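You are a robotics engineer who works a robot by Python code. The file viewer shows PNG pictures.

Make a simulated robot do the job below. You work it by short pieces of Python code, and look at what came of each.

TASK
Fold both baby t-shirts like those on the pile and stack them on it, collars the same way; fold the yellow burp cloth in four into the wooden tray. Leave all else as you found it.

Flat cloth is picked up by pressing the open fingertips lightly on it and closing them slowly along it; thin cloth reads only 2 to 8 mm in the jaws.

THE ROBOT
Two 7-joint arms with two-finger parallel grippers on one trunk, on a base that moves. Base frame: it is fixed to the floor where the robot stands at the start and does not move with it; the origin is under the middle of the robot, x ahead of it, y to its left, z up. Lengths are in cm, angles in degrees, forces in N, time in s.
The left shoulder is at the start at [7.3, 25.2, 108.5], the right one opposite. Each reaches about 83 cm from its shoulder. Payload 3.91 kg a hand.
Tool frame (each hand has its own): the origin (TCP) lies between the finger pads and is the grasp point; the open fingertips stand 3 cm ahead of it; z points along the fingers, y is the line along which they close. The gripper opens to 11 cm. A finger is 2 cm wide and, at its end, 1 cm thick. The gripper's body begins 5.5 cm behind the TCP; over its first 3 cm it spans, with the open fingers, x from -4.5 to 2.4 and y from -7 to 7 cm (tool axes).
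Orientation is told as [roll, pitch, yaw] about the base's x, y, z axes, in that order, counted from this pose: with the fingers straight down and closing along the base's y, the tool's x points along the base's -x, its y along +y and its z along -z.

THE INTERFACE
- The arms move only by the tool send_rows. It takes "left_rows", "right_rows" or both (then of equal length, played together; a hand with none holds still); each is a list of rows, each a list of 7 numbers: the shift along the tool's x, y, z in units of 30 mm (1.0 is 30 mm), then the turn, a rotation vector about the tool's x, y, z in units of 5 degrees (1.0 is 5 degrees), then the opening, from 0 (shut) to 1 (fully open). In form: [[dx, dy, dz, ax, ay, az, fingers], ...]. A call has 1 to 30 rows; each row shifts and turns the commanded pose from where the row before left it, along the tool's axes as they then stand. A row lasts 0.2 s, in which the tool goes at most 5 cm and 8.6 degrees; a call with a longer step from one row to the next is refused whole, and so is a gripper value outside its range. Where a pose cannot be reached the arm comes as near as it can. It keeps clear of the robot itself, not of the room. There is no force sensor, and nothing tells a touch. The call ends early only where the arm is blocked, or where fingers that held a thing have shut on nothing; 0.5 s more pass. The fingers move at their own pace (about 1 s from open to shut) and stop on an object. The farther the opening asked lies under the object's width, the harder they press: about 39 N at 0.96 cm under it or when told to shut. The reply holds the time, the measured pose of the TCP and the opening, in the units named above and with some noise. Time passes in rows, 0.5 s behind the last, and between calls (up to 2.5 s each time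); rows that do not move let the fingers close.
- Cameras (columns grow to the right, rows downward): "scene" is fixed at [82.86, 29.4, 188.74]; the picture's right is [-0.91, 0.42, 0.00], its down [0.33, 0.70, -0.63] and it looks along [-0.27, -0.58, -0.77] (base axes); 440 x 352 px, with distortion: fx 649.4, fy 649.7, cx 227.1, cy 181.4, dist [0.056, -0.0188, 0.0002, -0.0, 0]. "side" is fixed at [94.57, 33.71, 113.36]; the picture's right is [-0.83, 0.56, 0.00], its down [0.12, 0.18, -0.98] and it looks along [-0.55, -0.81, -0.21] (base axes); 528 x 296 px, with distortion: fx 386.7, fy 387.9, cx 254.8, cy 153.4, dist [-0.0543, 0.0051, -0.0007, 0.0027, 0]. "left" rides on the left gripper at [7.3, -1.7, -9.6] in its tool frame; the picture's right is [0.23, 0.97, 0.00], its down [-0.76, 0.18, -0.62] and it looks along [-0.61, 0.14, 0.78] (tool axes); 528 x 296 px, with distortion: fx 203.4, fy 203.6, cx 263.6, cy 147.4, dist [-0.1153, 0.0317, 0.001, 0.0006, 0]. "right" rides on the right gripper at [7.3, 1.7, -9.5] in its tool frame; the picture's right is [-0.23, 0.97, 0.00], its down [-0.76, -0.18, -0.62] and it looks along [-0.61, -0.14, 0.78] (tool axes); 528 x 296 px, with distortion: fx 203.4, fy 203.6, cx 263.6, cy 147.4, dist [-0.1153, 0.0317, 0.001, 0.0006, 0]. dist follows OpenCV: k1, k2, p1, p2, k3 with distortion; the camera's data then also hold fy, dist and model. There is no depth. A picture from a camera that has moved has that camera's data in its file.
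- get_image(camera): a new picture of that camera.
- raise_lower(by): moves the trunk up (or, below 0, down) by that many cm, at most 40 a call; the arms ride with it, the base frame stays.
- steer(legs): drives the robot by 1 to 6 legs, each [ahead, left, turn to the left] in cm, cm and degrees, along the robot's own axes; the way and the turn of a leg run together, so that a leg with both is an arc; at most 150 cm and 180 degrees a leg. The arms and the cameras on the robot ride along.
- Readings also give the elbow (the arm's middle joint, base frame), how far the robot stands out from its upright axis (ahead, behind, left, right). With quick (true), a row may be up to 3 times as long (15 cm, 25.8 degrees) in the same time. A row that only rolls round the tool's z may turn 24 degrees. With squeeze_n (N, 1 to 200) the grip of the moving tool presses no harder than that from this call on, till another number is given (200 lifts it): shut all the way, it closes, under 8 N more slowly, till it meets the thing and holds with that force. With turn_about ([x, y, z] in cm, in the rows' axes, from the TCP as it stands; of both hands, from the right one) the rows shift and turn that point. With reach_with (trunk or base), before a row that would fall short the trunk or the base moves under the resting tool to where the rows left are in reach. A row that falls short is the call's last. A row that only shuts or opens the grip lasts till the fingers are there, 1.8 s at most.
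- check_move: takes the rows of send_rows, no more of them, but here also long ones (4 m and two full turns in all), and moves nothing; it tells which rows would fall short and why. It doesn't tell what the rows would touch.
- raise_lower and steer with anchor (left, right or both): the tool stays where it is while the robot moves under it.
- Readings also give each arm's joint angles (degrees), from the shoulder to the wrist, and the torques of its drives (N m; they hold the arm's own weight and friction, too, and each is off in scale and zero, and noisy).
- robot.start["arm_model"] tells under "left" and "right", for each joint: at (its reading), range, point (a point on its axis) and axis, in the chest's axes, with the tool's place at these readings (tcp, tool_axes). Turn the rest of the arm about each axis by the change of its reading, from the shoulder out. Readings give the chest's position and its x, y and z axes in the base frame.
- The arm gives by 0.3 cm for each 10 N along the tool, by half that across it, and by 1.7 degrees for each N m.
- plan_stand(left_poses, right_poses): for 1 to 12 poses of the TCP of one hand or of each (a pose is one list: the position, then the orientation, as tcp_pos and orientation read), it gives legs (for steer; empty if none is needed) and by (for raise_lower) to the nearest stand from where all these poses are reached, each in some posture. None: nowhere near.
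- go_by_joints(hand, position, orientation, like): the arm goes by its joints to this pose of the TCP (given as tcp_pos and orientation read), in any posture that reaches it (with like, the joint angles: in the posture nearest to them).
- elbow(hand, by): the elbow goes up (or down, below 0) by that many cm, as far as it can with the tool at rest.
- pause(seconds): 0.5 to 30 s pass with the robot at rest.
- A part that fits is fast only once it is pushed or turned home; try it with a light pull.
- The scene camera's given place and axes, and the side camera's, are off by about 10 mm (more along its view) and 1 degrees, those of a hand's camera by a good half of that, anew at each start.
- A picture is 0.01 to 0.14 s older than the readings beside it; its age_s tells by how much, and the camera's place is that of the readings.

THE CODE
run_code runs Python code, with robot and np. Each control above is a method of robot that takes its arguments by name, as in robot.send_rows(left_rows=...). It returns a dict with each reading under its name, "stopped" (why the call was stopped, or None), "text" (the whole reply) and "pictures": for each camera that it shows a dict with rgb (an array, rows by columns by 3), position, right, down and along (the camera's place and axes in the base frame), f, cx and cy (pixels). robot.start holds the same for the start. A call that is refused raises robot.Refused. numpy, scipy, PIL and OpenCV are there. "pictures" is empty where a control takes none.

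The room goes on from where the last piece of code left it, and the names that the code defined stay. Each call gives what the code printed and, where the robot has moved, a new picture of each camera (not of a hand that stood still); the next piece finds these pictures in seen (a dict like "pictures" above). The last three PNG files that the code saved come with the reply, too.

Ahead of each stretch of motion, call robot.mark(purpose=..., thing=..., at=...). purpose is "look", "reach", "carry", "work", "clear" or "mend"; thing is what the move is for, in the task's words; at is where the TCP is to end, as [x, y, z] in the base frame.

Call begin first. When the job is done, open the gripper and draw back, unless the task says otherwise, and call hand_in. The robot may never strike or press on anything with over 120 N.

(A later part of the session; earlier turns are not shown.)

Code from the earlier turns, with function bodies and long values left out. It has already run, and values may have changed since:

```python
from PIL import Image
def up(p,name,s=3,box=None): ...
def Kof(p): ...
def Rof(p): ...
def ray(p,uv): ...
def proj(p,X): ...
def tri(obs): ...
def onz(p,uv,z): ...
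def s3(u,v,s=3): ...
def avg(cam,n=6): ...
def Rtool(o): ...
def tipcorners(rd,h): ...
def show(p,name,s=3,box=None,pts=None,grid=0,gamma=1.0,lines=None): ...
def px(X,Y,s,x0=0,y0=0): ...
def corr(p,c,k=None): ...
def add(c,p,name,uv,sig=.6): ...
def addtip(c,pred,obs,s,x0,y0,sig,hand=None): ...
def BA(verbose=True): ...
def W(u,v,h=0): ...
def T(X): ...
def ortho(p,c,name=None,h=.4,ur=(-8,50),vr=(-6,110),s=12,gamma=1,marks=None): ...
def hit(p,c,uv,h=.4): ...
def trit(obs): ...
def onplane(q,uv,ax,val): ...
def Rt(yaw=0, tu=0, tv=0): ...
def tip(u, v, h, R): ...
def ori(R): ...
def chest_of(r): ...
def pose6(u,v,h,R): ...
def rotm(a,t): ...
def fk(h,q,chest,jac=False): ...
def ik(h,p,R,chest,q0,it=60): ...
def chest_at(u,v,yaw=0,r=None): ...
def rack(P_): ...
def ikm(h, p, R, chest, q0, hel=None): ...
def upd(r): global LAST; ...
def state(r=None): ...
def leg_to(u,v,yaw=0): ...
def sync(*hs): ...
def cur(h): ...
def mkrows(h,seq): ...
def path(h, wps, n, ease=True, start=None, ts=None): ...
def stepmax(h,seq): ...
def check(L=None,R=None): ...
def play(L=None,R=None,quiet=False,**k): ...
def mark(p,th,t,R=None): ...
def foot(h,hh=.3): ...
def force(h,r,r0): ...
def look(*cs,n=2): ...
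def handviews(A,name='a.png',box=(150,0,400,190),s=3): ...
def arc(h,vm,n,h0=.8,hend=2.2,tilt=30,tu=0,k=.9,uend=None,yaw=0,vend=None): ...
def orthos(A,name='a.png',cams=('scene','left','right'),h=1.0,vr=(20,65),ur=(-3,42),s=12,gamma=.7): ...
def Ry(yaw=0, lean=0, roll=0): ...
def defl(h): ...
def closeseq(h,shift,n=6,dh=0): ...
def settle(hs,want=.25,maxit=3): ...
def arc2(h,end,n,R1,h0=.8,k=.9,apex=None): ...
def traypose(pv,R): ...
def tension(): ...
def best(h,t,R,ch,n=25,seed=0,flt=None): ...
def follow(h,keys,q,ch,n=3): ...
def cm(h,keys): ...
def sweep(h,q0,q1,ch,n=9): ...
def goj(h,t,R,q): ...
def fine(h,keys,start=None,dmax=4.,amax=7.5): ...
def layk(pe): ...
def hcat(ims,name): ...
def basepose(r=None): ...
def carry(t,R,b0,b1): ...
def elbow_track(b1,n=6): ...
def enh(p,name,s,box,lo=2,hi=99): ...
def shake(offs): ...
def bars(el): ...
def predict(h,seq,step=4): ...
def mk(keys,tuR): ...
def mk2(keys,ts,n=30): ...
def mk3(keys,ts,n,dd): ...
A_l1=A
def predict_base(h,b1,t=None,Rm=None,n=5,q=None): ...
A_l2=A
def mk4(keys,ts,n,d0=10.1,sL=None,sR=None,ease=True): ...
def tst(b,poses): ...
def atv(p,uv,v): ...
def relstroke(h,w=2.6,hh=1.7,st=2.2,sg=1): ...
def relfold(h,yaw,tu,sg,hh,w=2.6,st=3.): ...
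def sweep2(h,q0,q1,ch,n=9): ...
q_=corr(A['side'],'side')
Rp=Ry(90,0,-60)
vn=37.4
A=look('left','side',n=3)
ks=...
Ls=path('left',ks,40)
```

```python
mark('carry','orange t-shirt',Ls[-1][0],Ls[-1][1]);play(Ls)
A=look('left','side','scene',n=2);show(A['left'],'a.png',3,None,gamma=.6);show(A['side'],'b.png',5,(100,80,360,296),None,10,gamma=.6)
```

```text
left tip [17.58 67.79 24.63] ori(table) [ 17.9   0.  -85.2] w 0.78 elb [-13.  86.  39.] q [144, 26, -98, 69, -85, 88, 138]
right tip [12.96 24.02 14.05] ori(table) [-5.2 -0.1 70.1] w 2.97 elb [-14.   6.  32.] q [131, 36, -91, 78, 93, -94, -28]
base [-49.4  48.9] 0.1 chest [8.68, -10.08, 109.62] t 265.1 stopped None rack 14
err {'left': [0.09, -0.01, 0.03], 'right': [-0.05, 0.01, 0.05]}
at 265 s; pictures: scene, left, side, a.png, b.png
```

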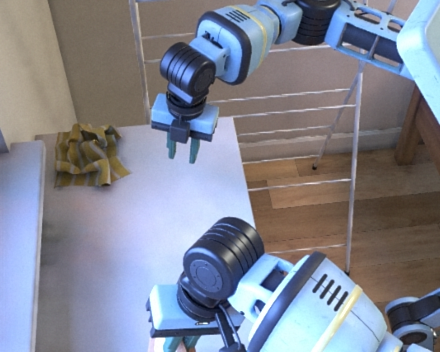

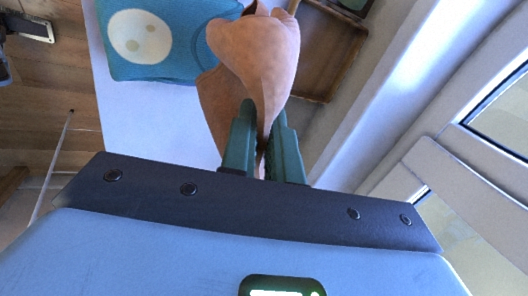

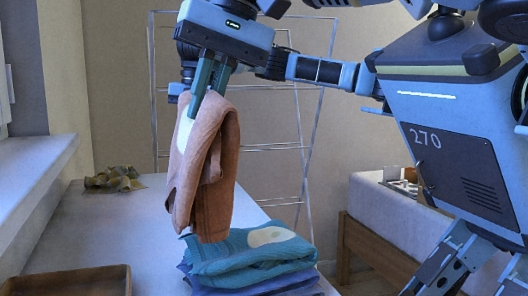

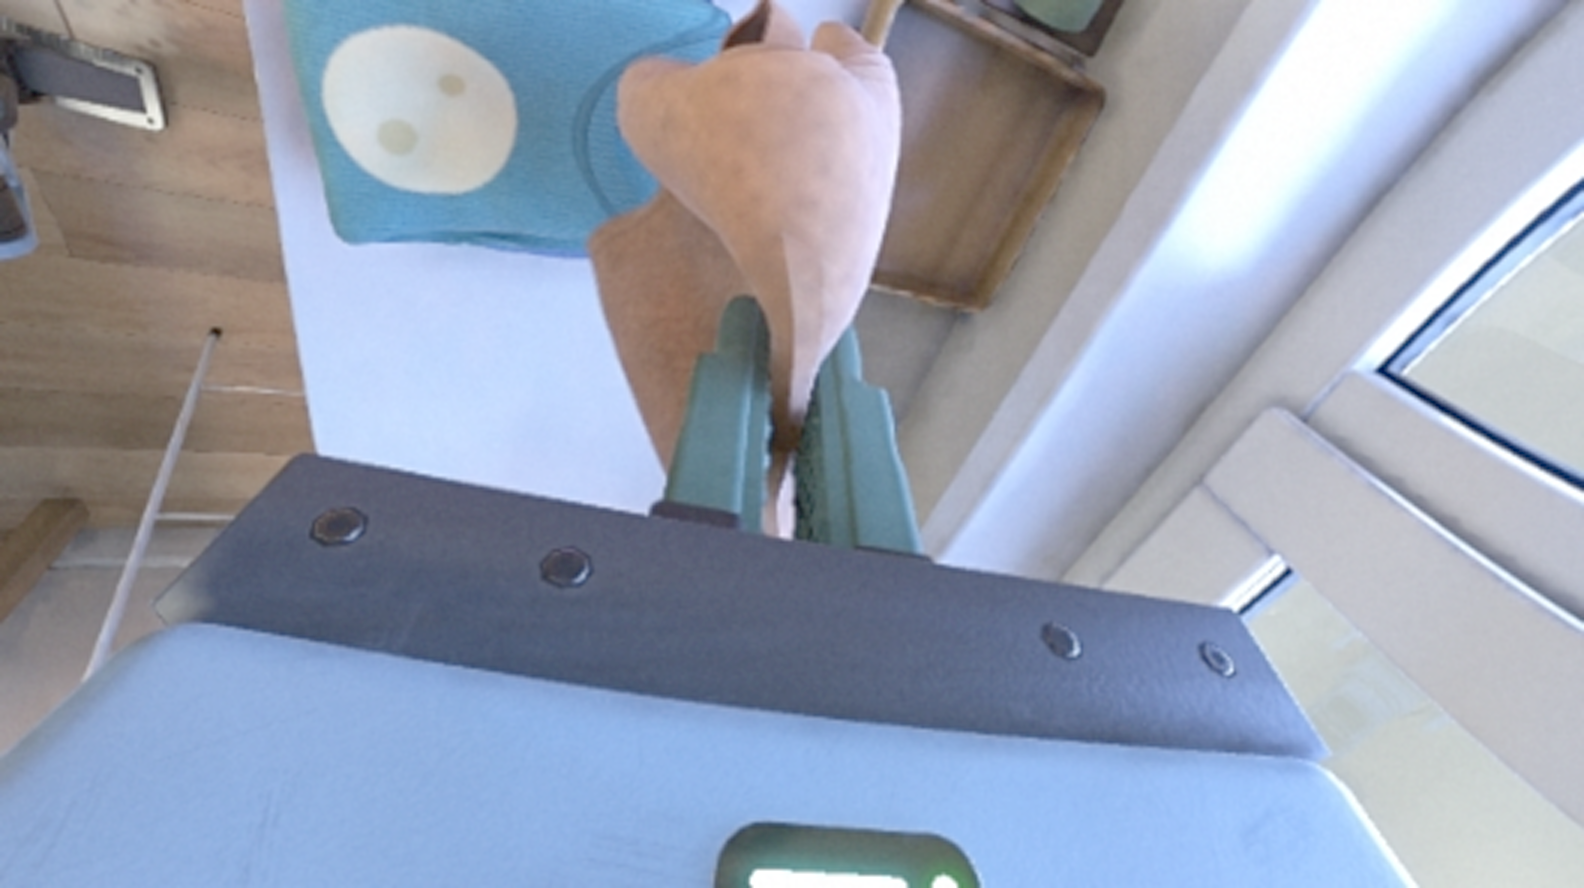

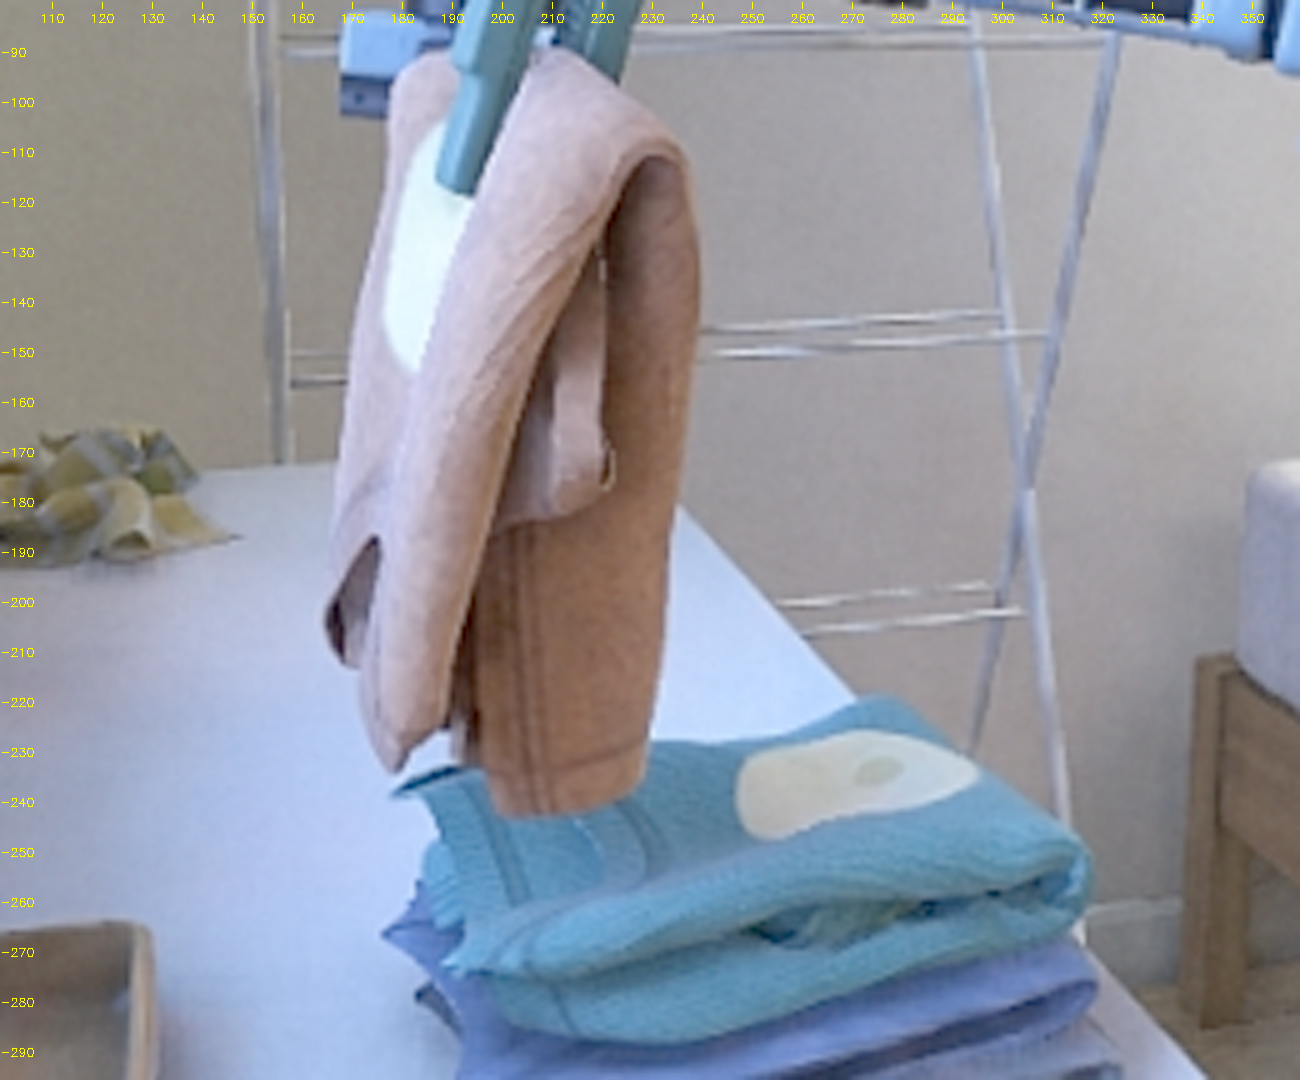

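```python
q_=corr(A['side'],'side')
print(onplane(q_,(228,236),1,73),onplane(q_,(200,241),1,70),onplane(q_,(179,233),1,72),onplane(q_,(168,212),1,64))
print(onplane(corr(A['left'],'left'),(197,80),2,10.5))
lk=[((21.6,68,22.8),Ry(275,0,20),0),((21.7,68,20.3),Ry(275,0,23),0),((17.8,67.8,17.9),Ry(275,0,29),0),((12.9,67.4,14.6),Ry(275,0,39),0),((9.2,67.1,11.4),Ry(275,0,48),0),((7.2,66.9,9.5),Ry(275,0,50),0)]
Ls=path('left',lk,24)
if check(Ls+path('left',[((2.5,66.4,10),Ry(275,0,50),2)],3,start=Ls[-1])):
    mark('carry','orange t-shirt',Ls[-1][0],Ls[-1][1]);play(Ls[:13])
    A=look('left','side',n=3);show(A['side'],'b.png',5,(100,100,360,296),None,10,gamma=.6)
```

```text
[15.3 73.  11. ] [18.3 70.   9.4] [21.1 72.  11.7] [21.8 64.  11.5]
[14.6 63.5 10.5]
left 27 step (np.float64(1.9), np.float64(2.2))
check: every row is in reach
left tip [15.88 67.67 16.72] ori(table) [ 32.9  -0.1 -85.1] w 0.78 elb [-15.  91.  37.] q [141, 36, -104, 97, -104, 72, 159]
right tip [12.97 24.01 14.09] ori(table) [-5.2 -0.1 70.1] w 2.97 elb [-14.   6.  32.] q [131, 36, -91, 78, 93, -94, -28]
base [-49.4  48.9] 0.1 chest [8.69, -10.09, 109.58] t 268.5 stopped None rack 14
err {'left': [0.03, 0.02, 0.07], 'right': [-0.04, 0.01, 0.09]}
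at 269 s; pictures: scene, left, side, b.png
```

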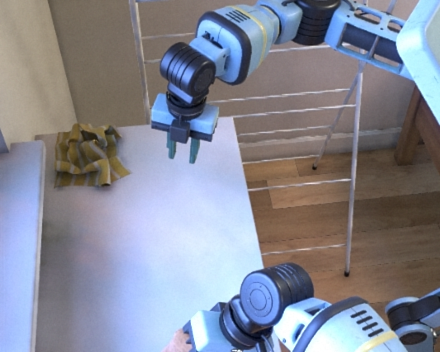

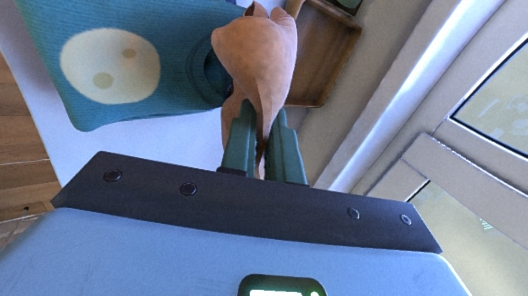

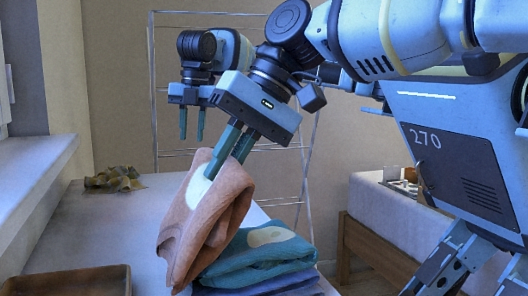

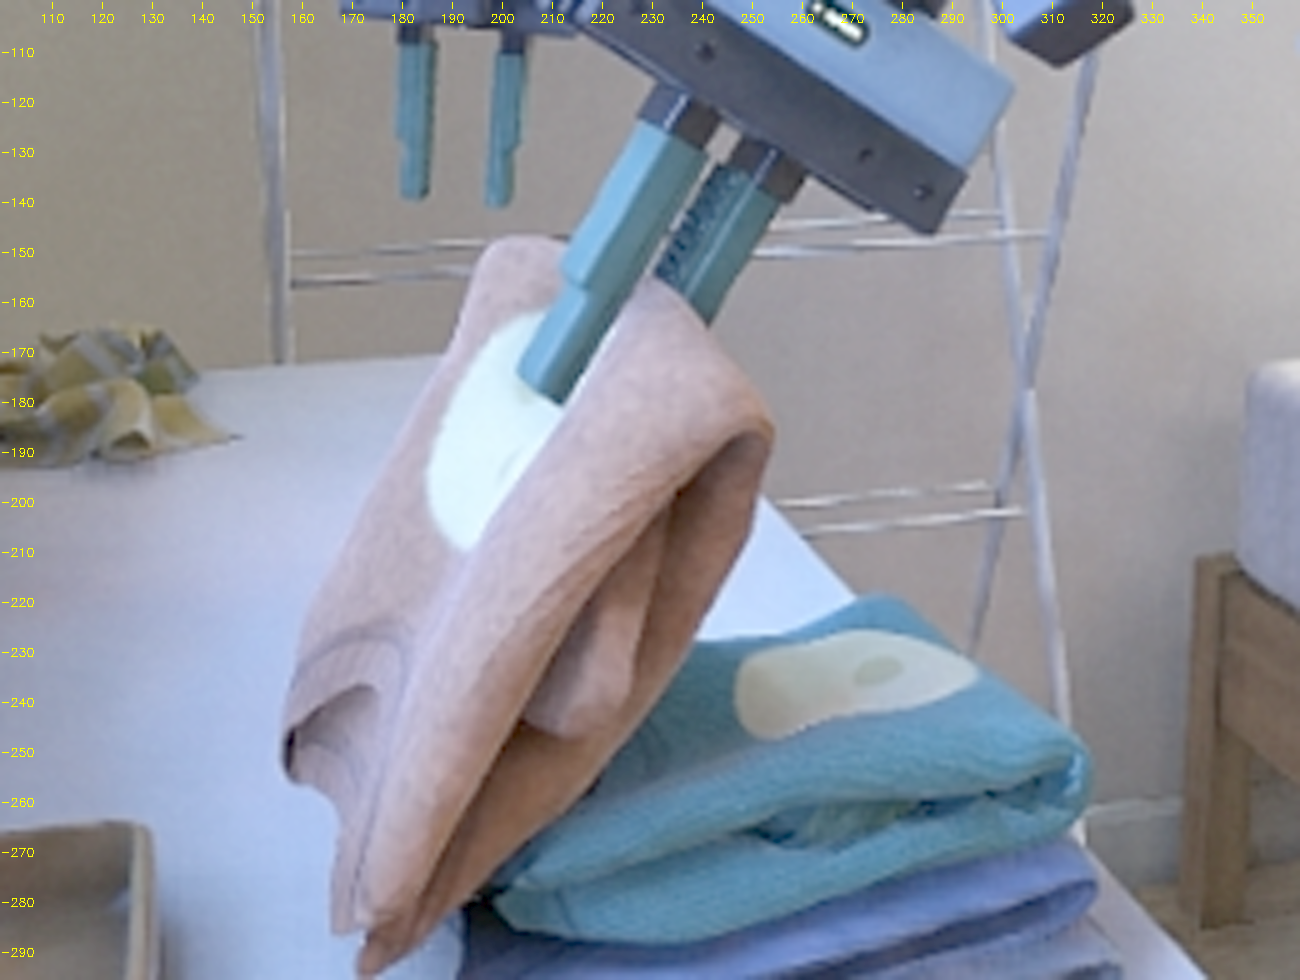

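```python
Ls=path('left',[((12.8,67.4,16),Ry(275,0,41),0),((9.3,67.1,12.4),Ry(275,0,48),0),((7.1,66.9,9.6),Ry(275,0,50),0)],12)
if check(Ls):
    play(Ls)
    A=look('left','side',n=3);show(A['side'],'b.png',6,(130,150,360,296),None,10,gamma=.6);show(A['left'],'a.png',3,None,gamma=.6)
```

```text
left 12 step (np.float64(1.5), np.float64(2.4))
check: every row is in reach
left tip [ 7.14 66.83  9.62] ori(table) [ 50.    0.2 -84.9] w 0.78 elb [-17.  95.  20.] q [104, 44, -78, 128, -150, 93, 172]
right tip [12.97 24.01 14.07] ori(table) [-5.2 -0.1 70.2] w 2.97 elb [-14.   6.  33.] q [131, 36, -92, 78, 93, -93, -28]
base [-49.4  48.9] 0.1 chest [8.7, -10.09, 109.67] t 271.9 stopped None rack 14
err {'left': [0.04, -0.08, 0.02], 'right': [-0.04, 0.01, 0.07]}
at 272 s; pictures: scene, left, side, b.png, a.png
```

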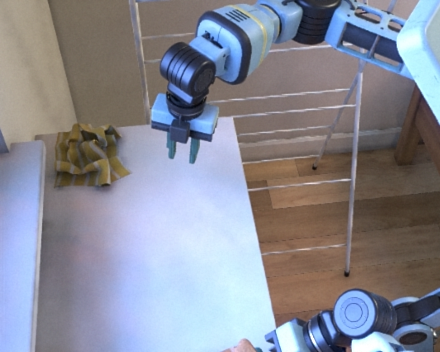

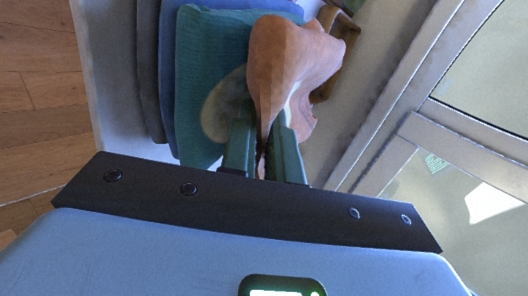

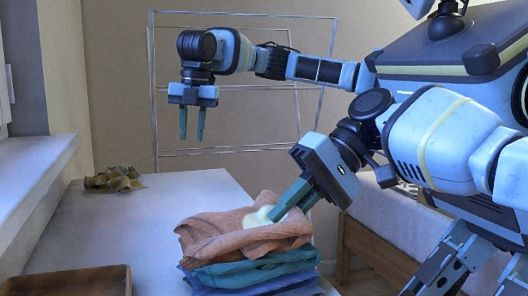

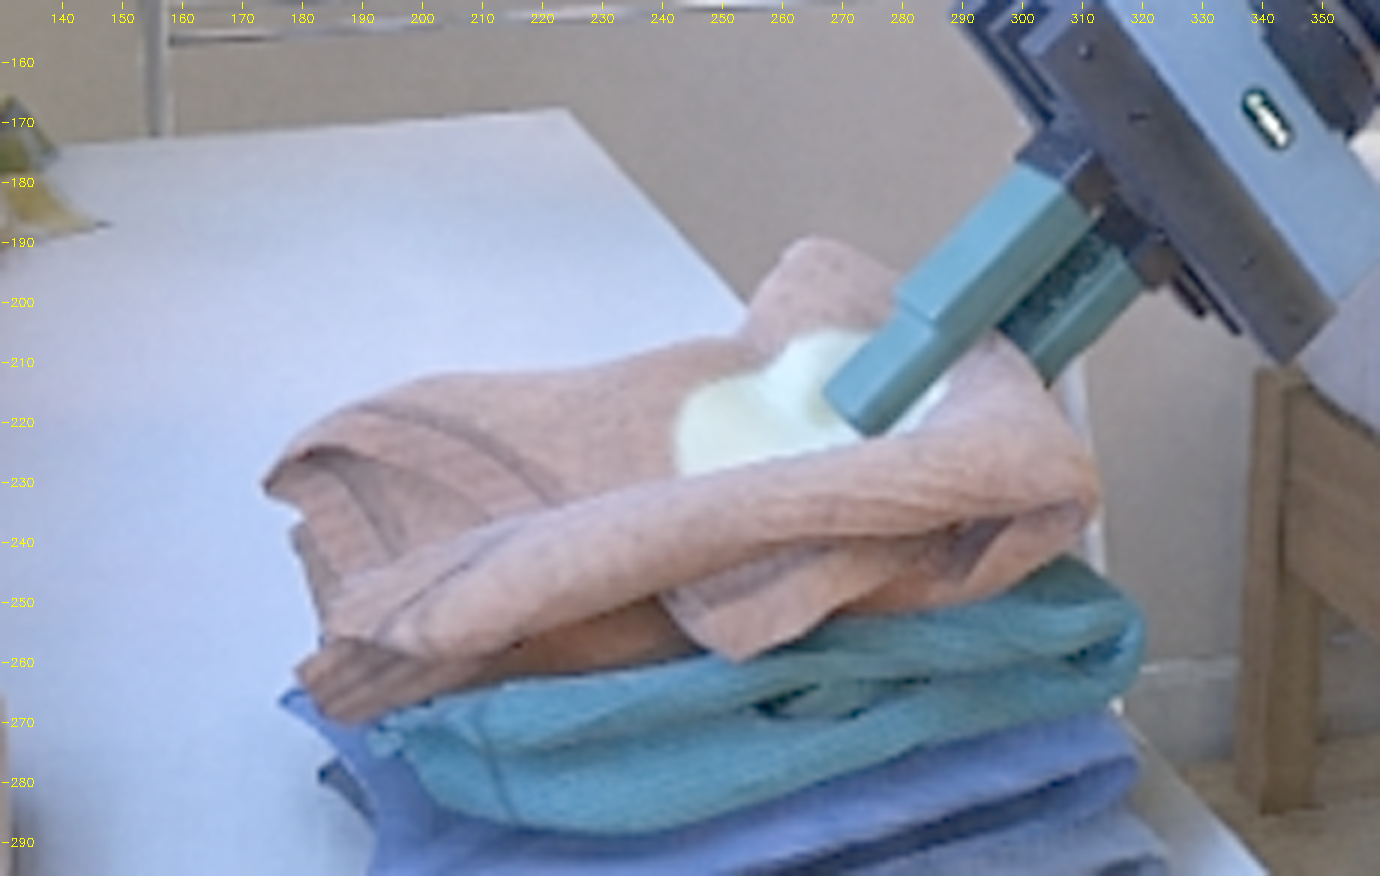

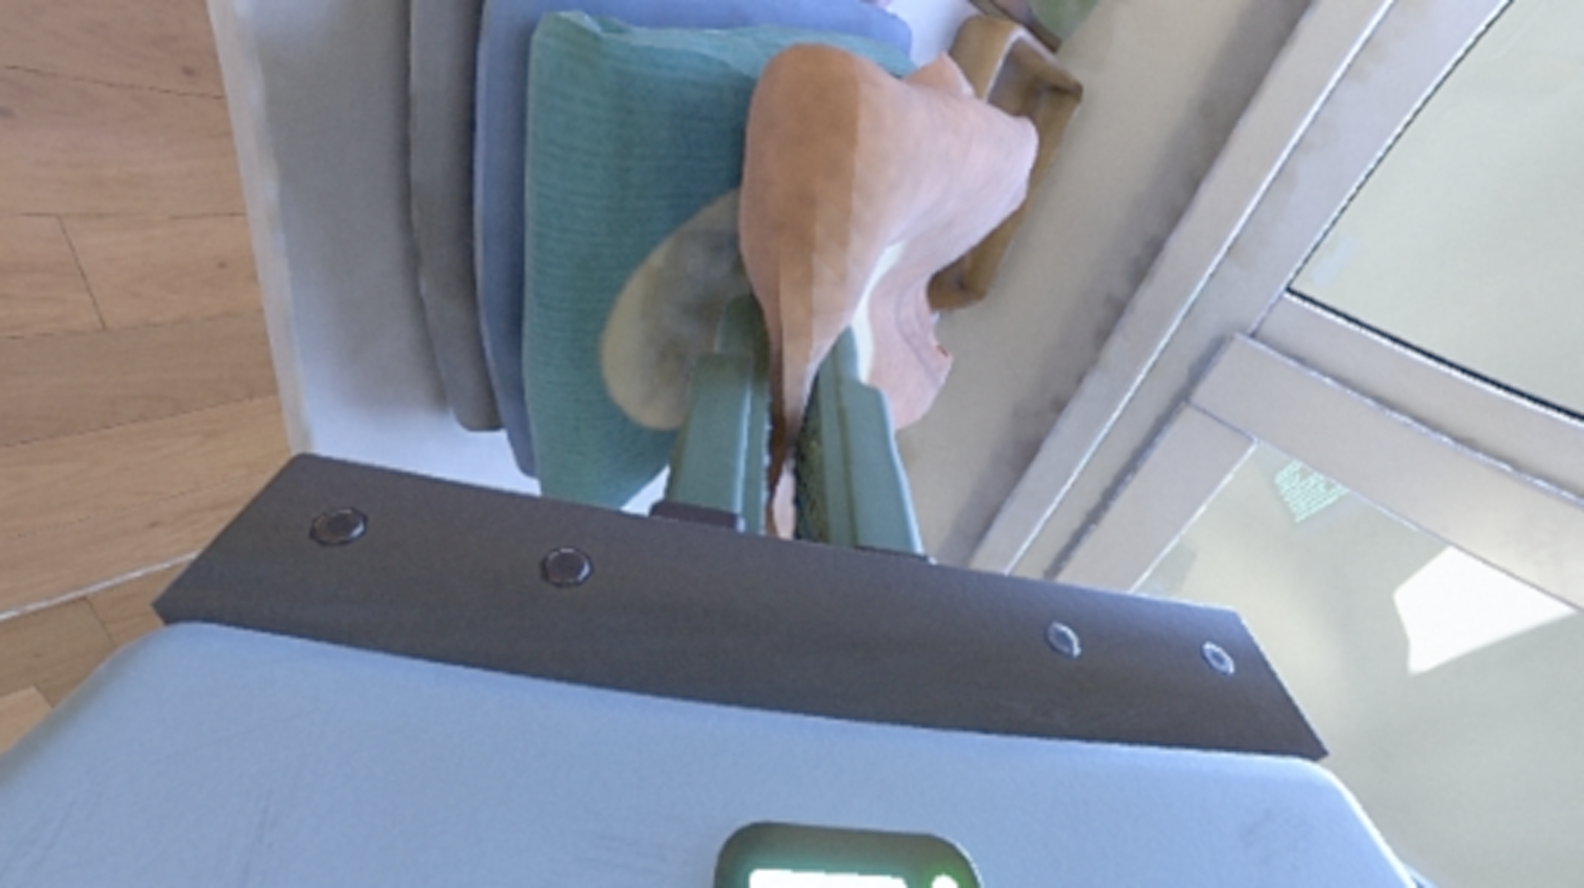

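```python
R5=Ry(273,0,50)
Ls=path('left',[((6.7,66.8,9.3),R5,0)],2);Ls+=path('left',[((7.3,66.9,10.1),R5,2.8)],4,False,Ls[-1]);Ls+=path('left',[((2.3,66.5,10.4),Ry(272,0,47),2.8),((-1.2,66,14),Ry(260,0,34),2.8),((0,66,21),Ry(222,0,10),3.4)],16,True,Ls[-1],ts=[0,5,9,16])
if check(Ls):
    mark('clear','orange t-shirt',Ls[-1][0],Ls[-1][1]);play(Ls)
    A=look('left','side','scene','right',n=3);show(A['side'],'b.png',6,(130,170,360,296),None,10,gamma=.6);show(A['left'],'a.png',3,None,gamma=.6)
```

```text
left 22 step (np.float64(1.8), np.float64(7.8))
check: every row is in reach
left tip [1.000e-02 6.591e+01 2.094e+01] ori(table) [ 1.00e+01  1.00e-01 -1.38e+02] w 3.39 elb [-15.  94.  31.] q [126, 42, -69, 108, -82, 103, 110]
right tip [12.92 24.02 13.96] ori(table) [-5.1 -0.1 70.2] w 2.97 elb [-14.   6.  32.] q [132, 36, -92, 78, 93, -93, -28]
base [-49.4  48.9] 0.1 chest [8.7, -10.07, 109.4] t 276.8 stopped None rack 14
err {'left': [0.01, -0.09, -0.06], 'right': [-0.08, 0.01, -0.04]}
at 277 s; pictures: scene, left, side, b.png, a.png
```

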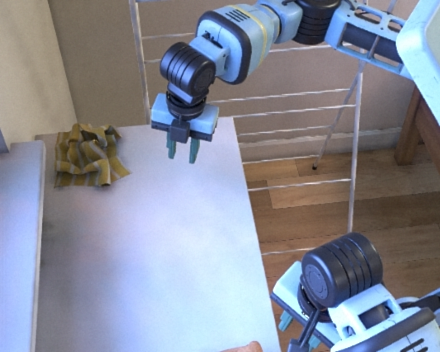

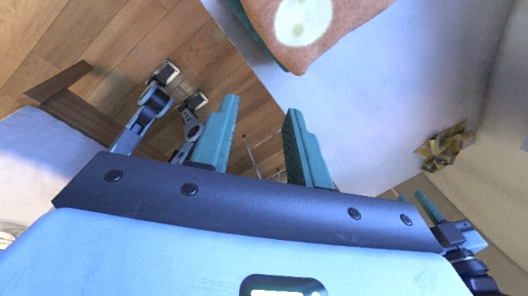

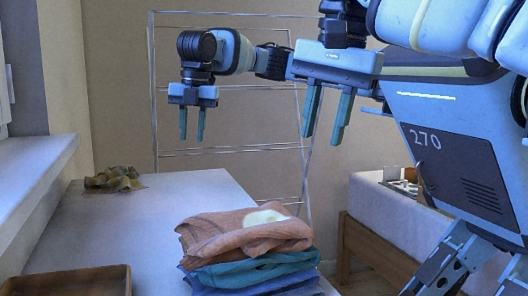

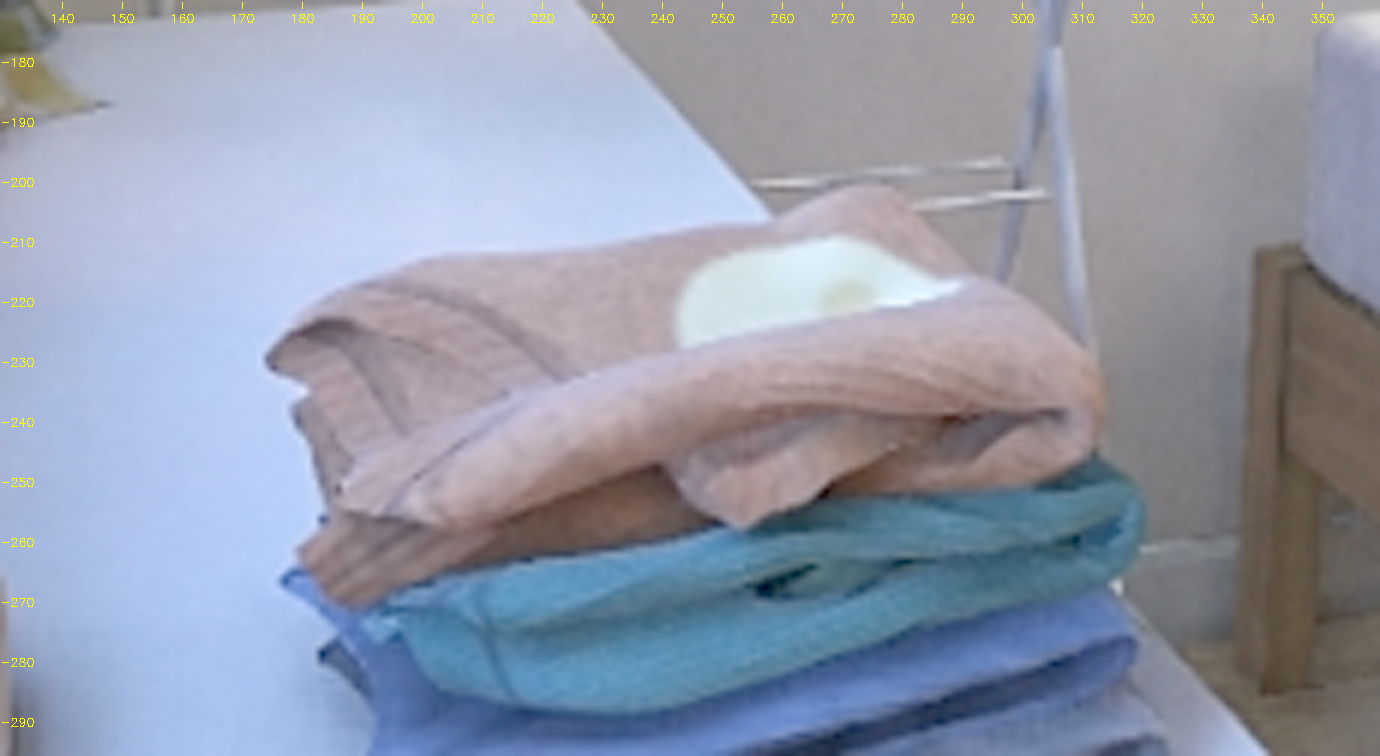

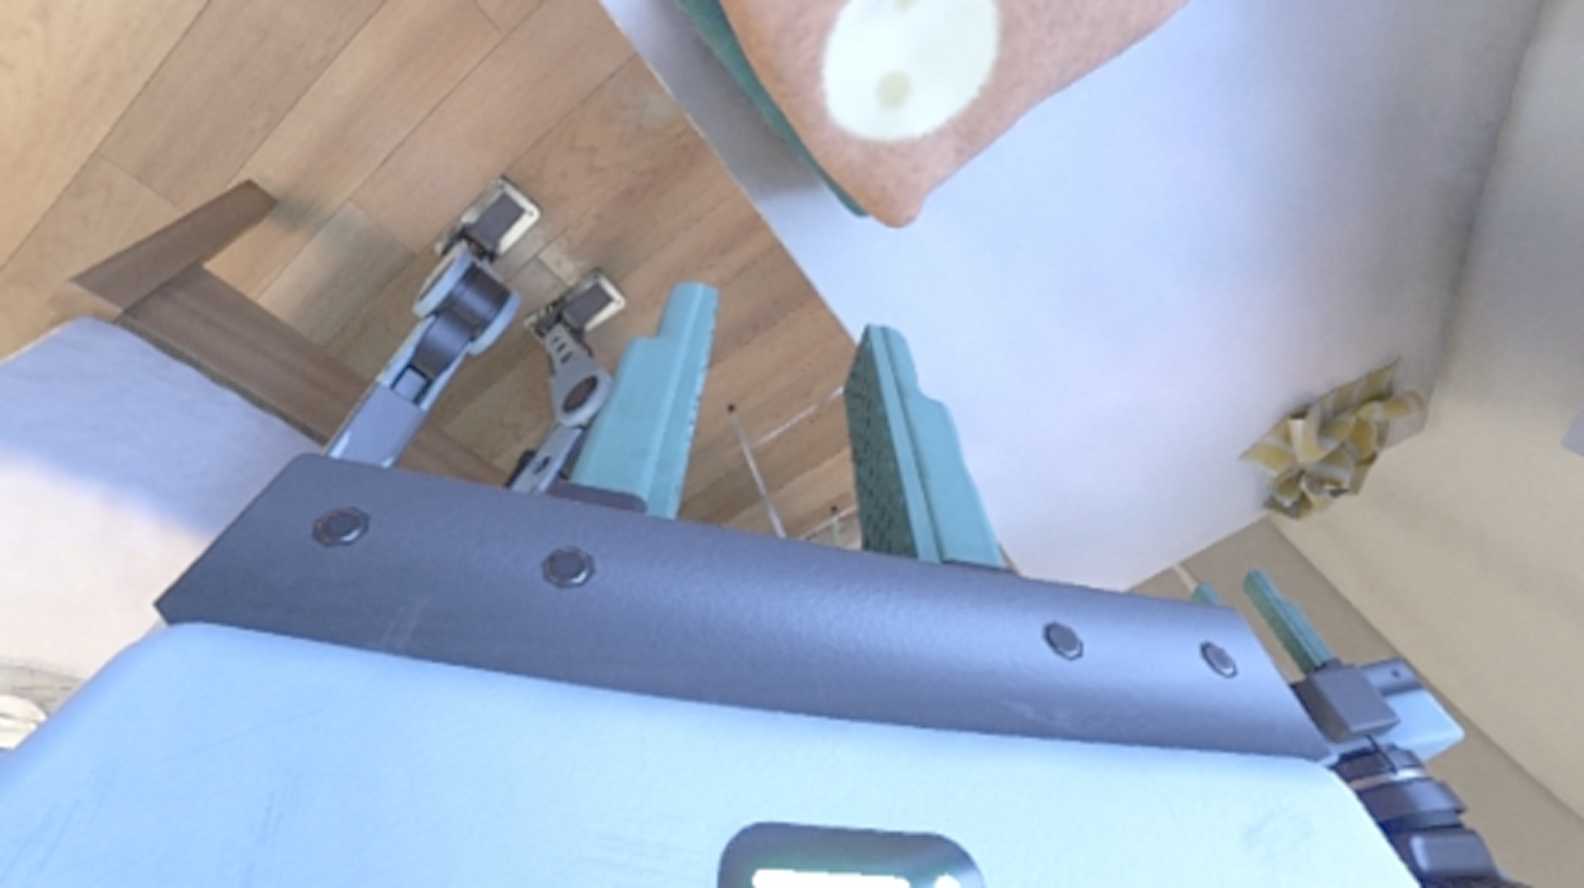

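```python
A_y=look('right','scene','side',n=8)
show(A_y['right'],'a.png',8,(0,0,180,125),None,10,gamma=.8)
show(A_y['scene'],'b.png',13,(45,112,140,198),None,10,gamma=.6)
show(A_l2['right'],'c.png',10,(25,95,170,200),None,10,gamma=.7)
```

```text
at 277 s; pictures: a.png, b.png, c.png
```

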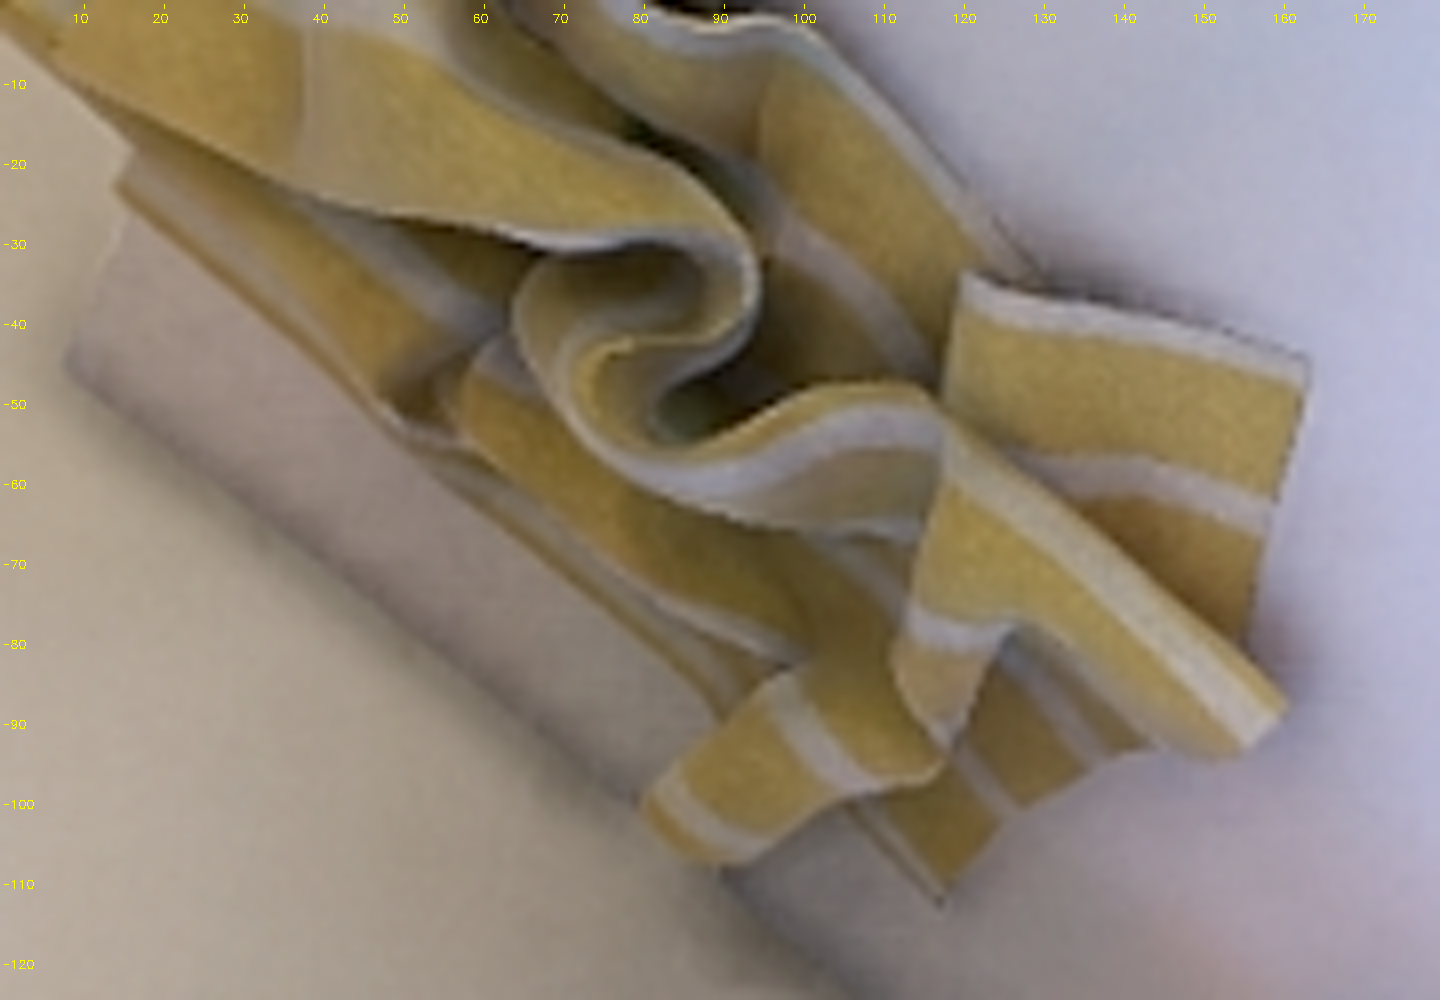

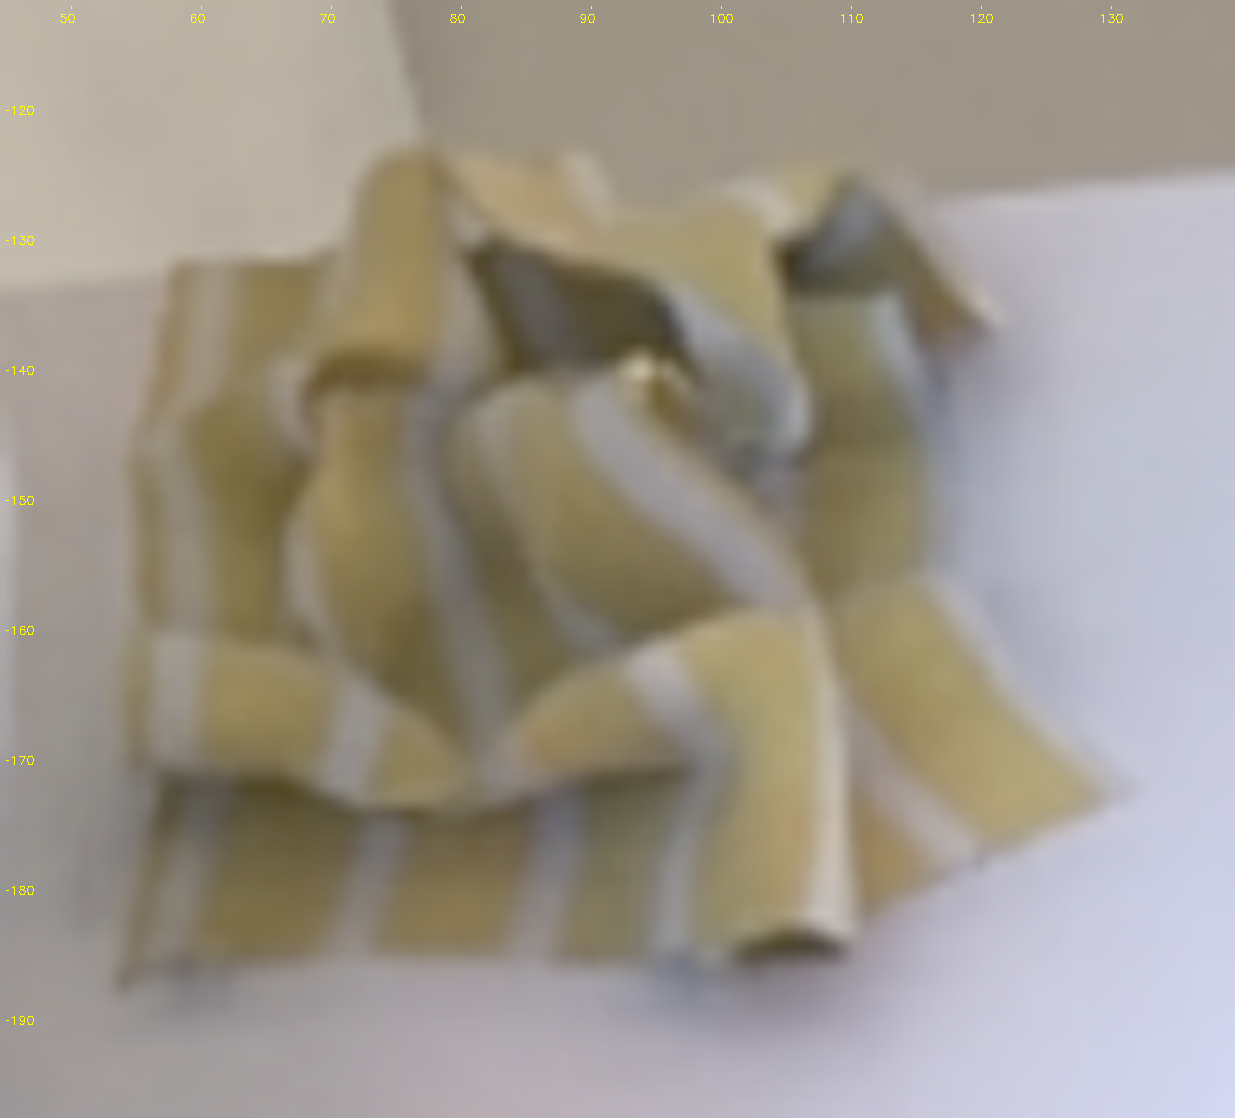

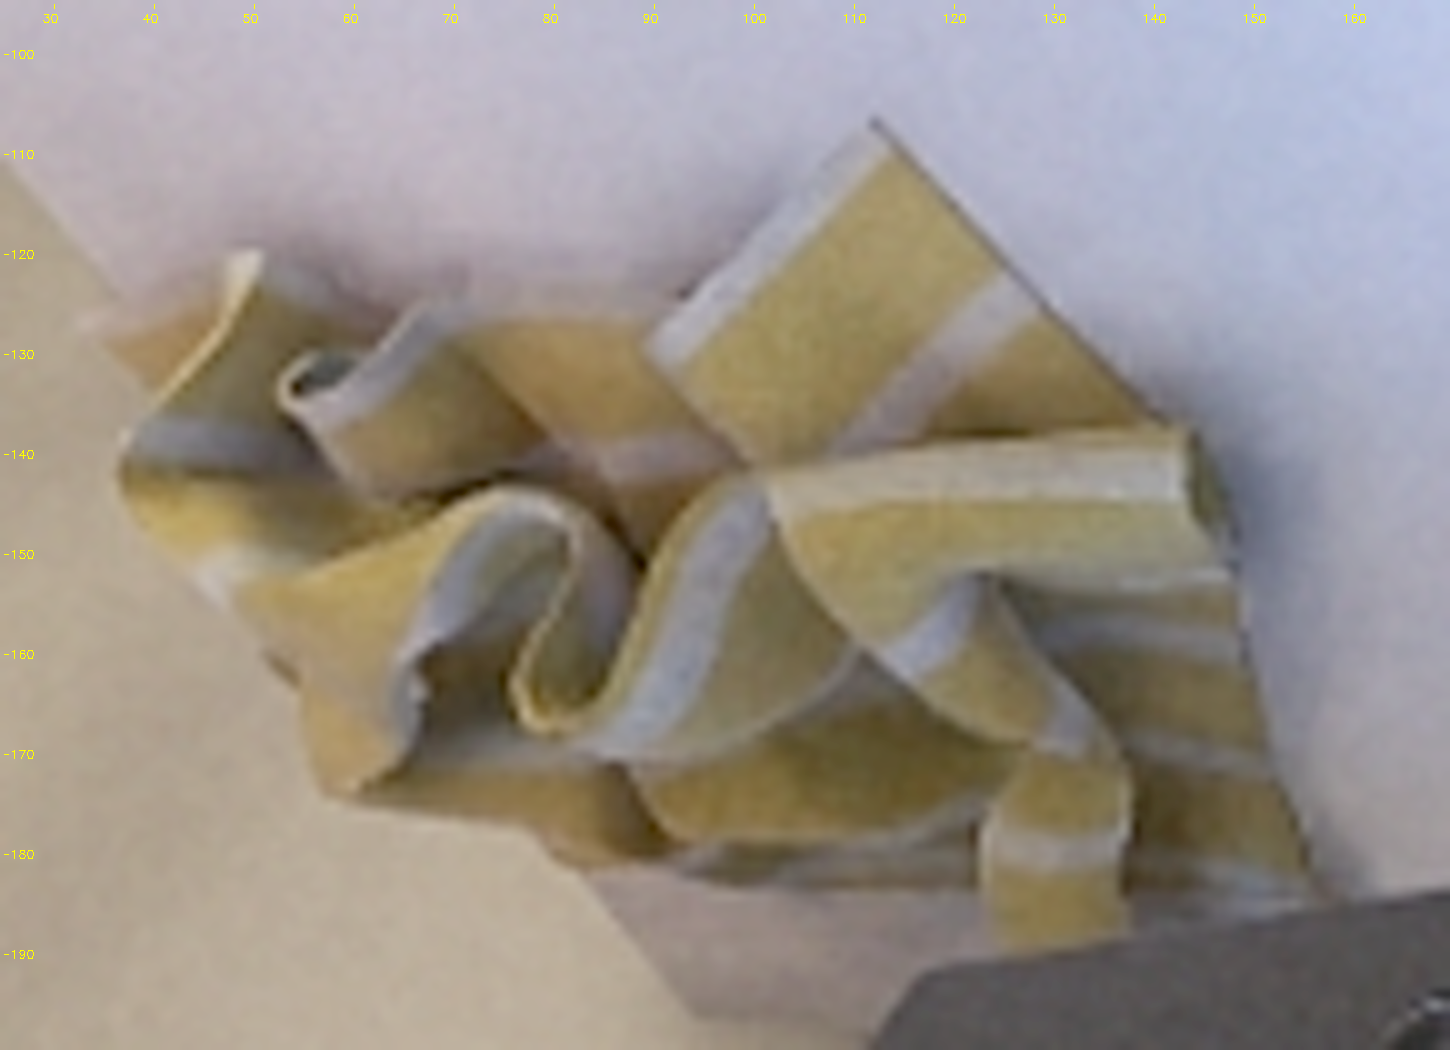

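```python
print('y1',trit([(A_y['right'],'right',(163,44.3)),(A_y['scene'],'scene',(131.5,172)),(A_l2['right'],'right',(112,106.5))]))
print('y2',trit([(A_y['right'],'right',(117.5,112.5)),(A_y['scene'],'scene',(54,187.5))]))
print('edge pts',hit(A_y['right'],'right',(158,65),.6),hit(A_l2['right'],'right',(126.5,122.5),.6),hit(A_l2['right'],'right',(139,135.5),.6),'near edge',hit(A_l2['right'],'right',(100,118.5),1))
Ls=path('left',[((-3,65.5,21),Ry(120),3),((-6,65,20),Ry(20),3)],27,ease=False)
Rs=path('right',[((10,35,12),Ry(37),2.6)],27)
if check(Ls,Rs):
    mark('reach','yellow burp cloth',(25.5,13.5,.5),Ry(22));play(Ls,Rs)
    A=look('left','side','right',n=3);A_p=A
    show(A['left'],'a.png',5,(160,10,400,190),gamma=.7)
    orthos(A,'c.png',('left',),h=9.5,vr=(55,82),ur=(-2,28),s=22)
```

```text
y1 (array([23.7, 14.2,  0. ]), [0.25, 0.31, 0.1])
y2 (array([40.1, 16.4,  0. ]), [0.27, 0.27])
edge pts [26.  15.8  0.6] [26.  15.8  0.6] [28.3 16.9  0.6] near edge [25.  12.2  1. ]
left 27 step (np.float64(0.3), np.float64(7.5))
right 27 step (np.float64(0.5), np.float64(1.5))
check: every row is in reach
left tip [-5.97 64.98 19.98] ori(table) [-0.2  0.  19.7] w 3.09 elb [-16.  93.  35.] q [136, 40, -81, 114, -72, 102, -84]
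right tip [10.03 35.02 12.12] ori(table) [-0.1 -0.5 36.8] w 2.67 elb [-11.  12.  32.] q [129, 26, -90, 79, 96, -94, 17]
base [-49.4  48.9] 0.1 chest [8.71, -10.08, 109.5] t 282.7 stopped None rack 20
err {'left': [0.03, -0.01, -0.02], 'right': [0.01, 0.01, 0.12]}
at 283 s; pictures: scene, right, left, side, a.png, c.png
```

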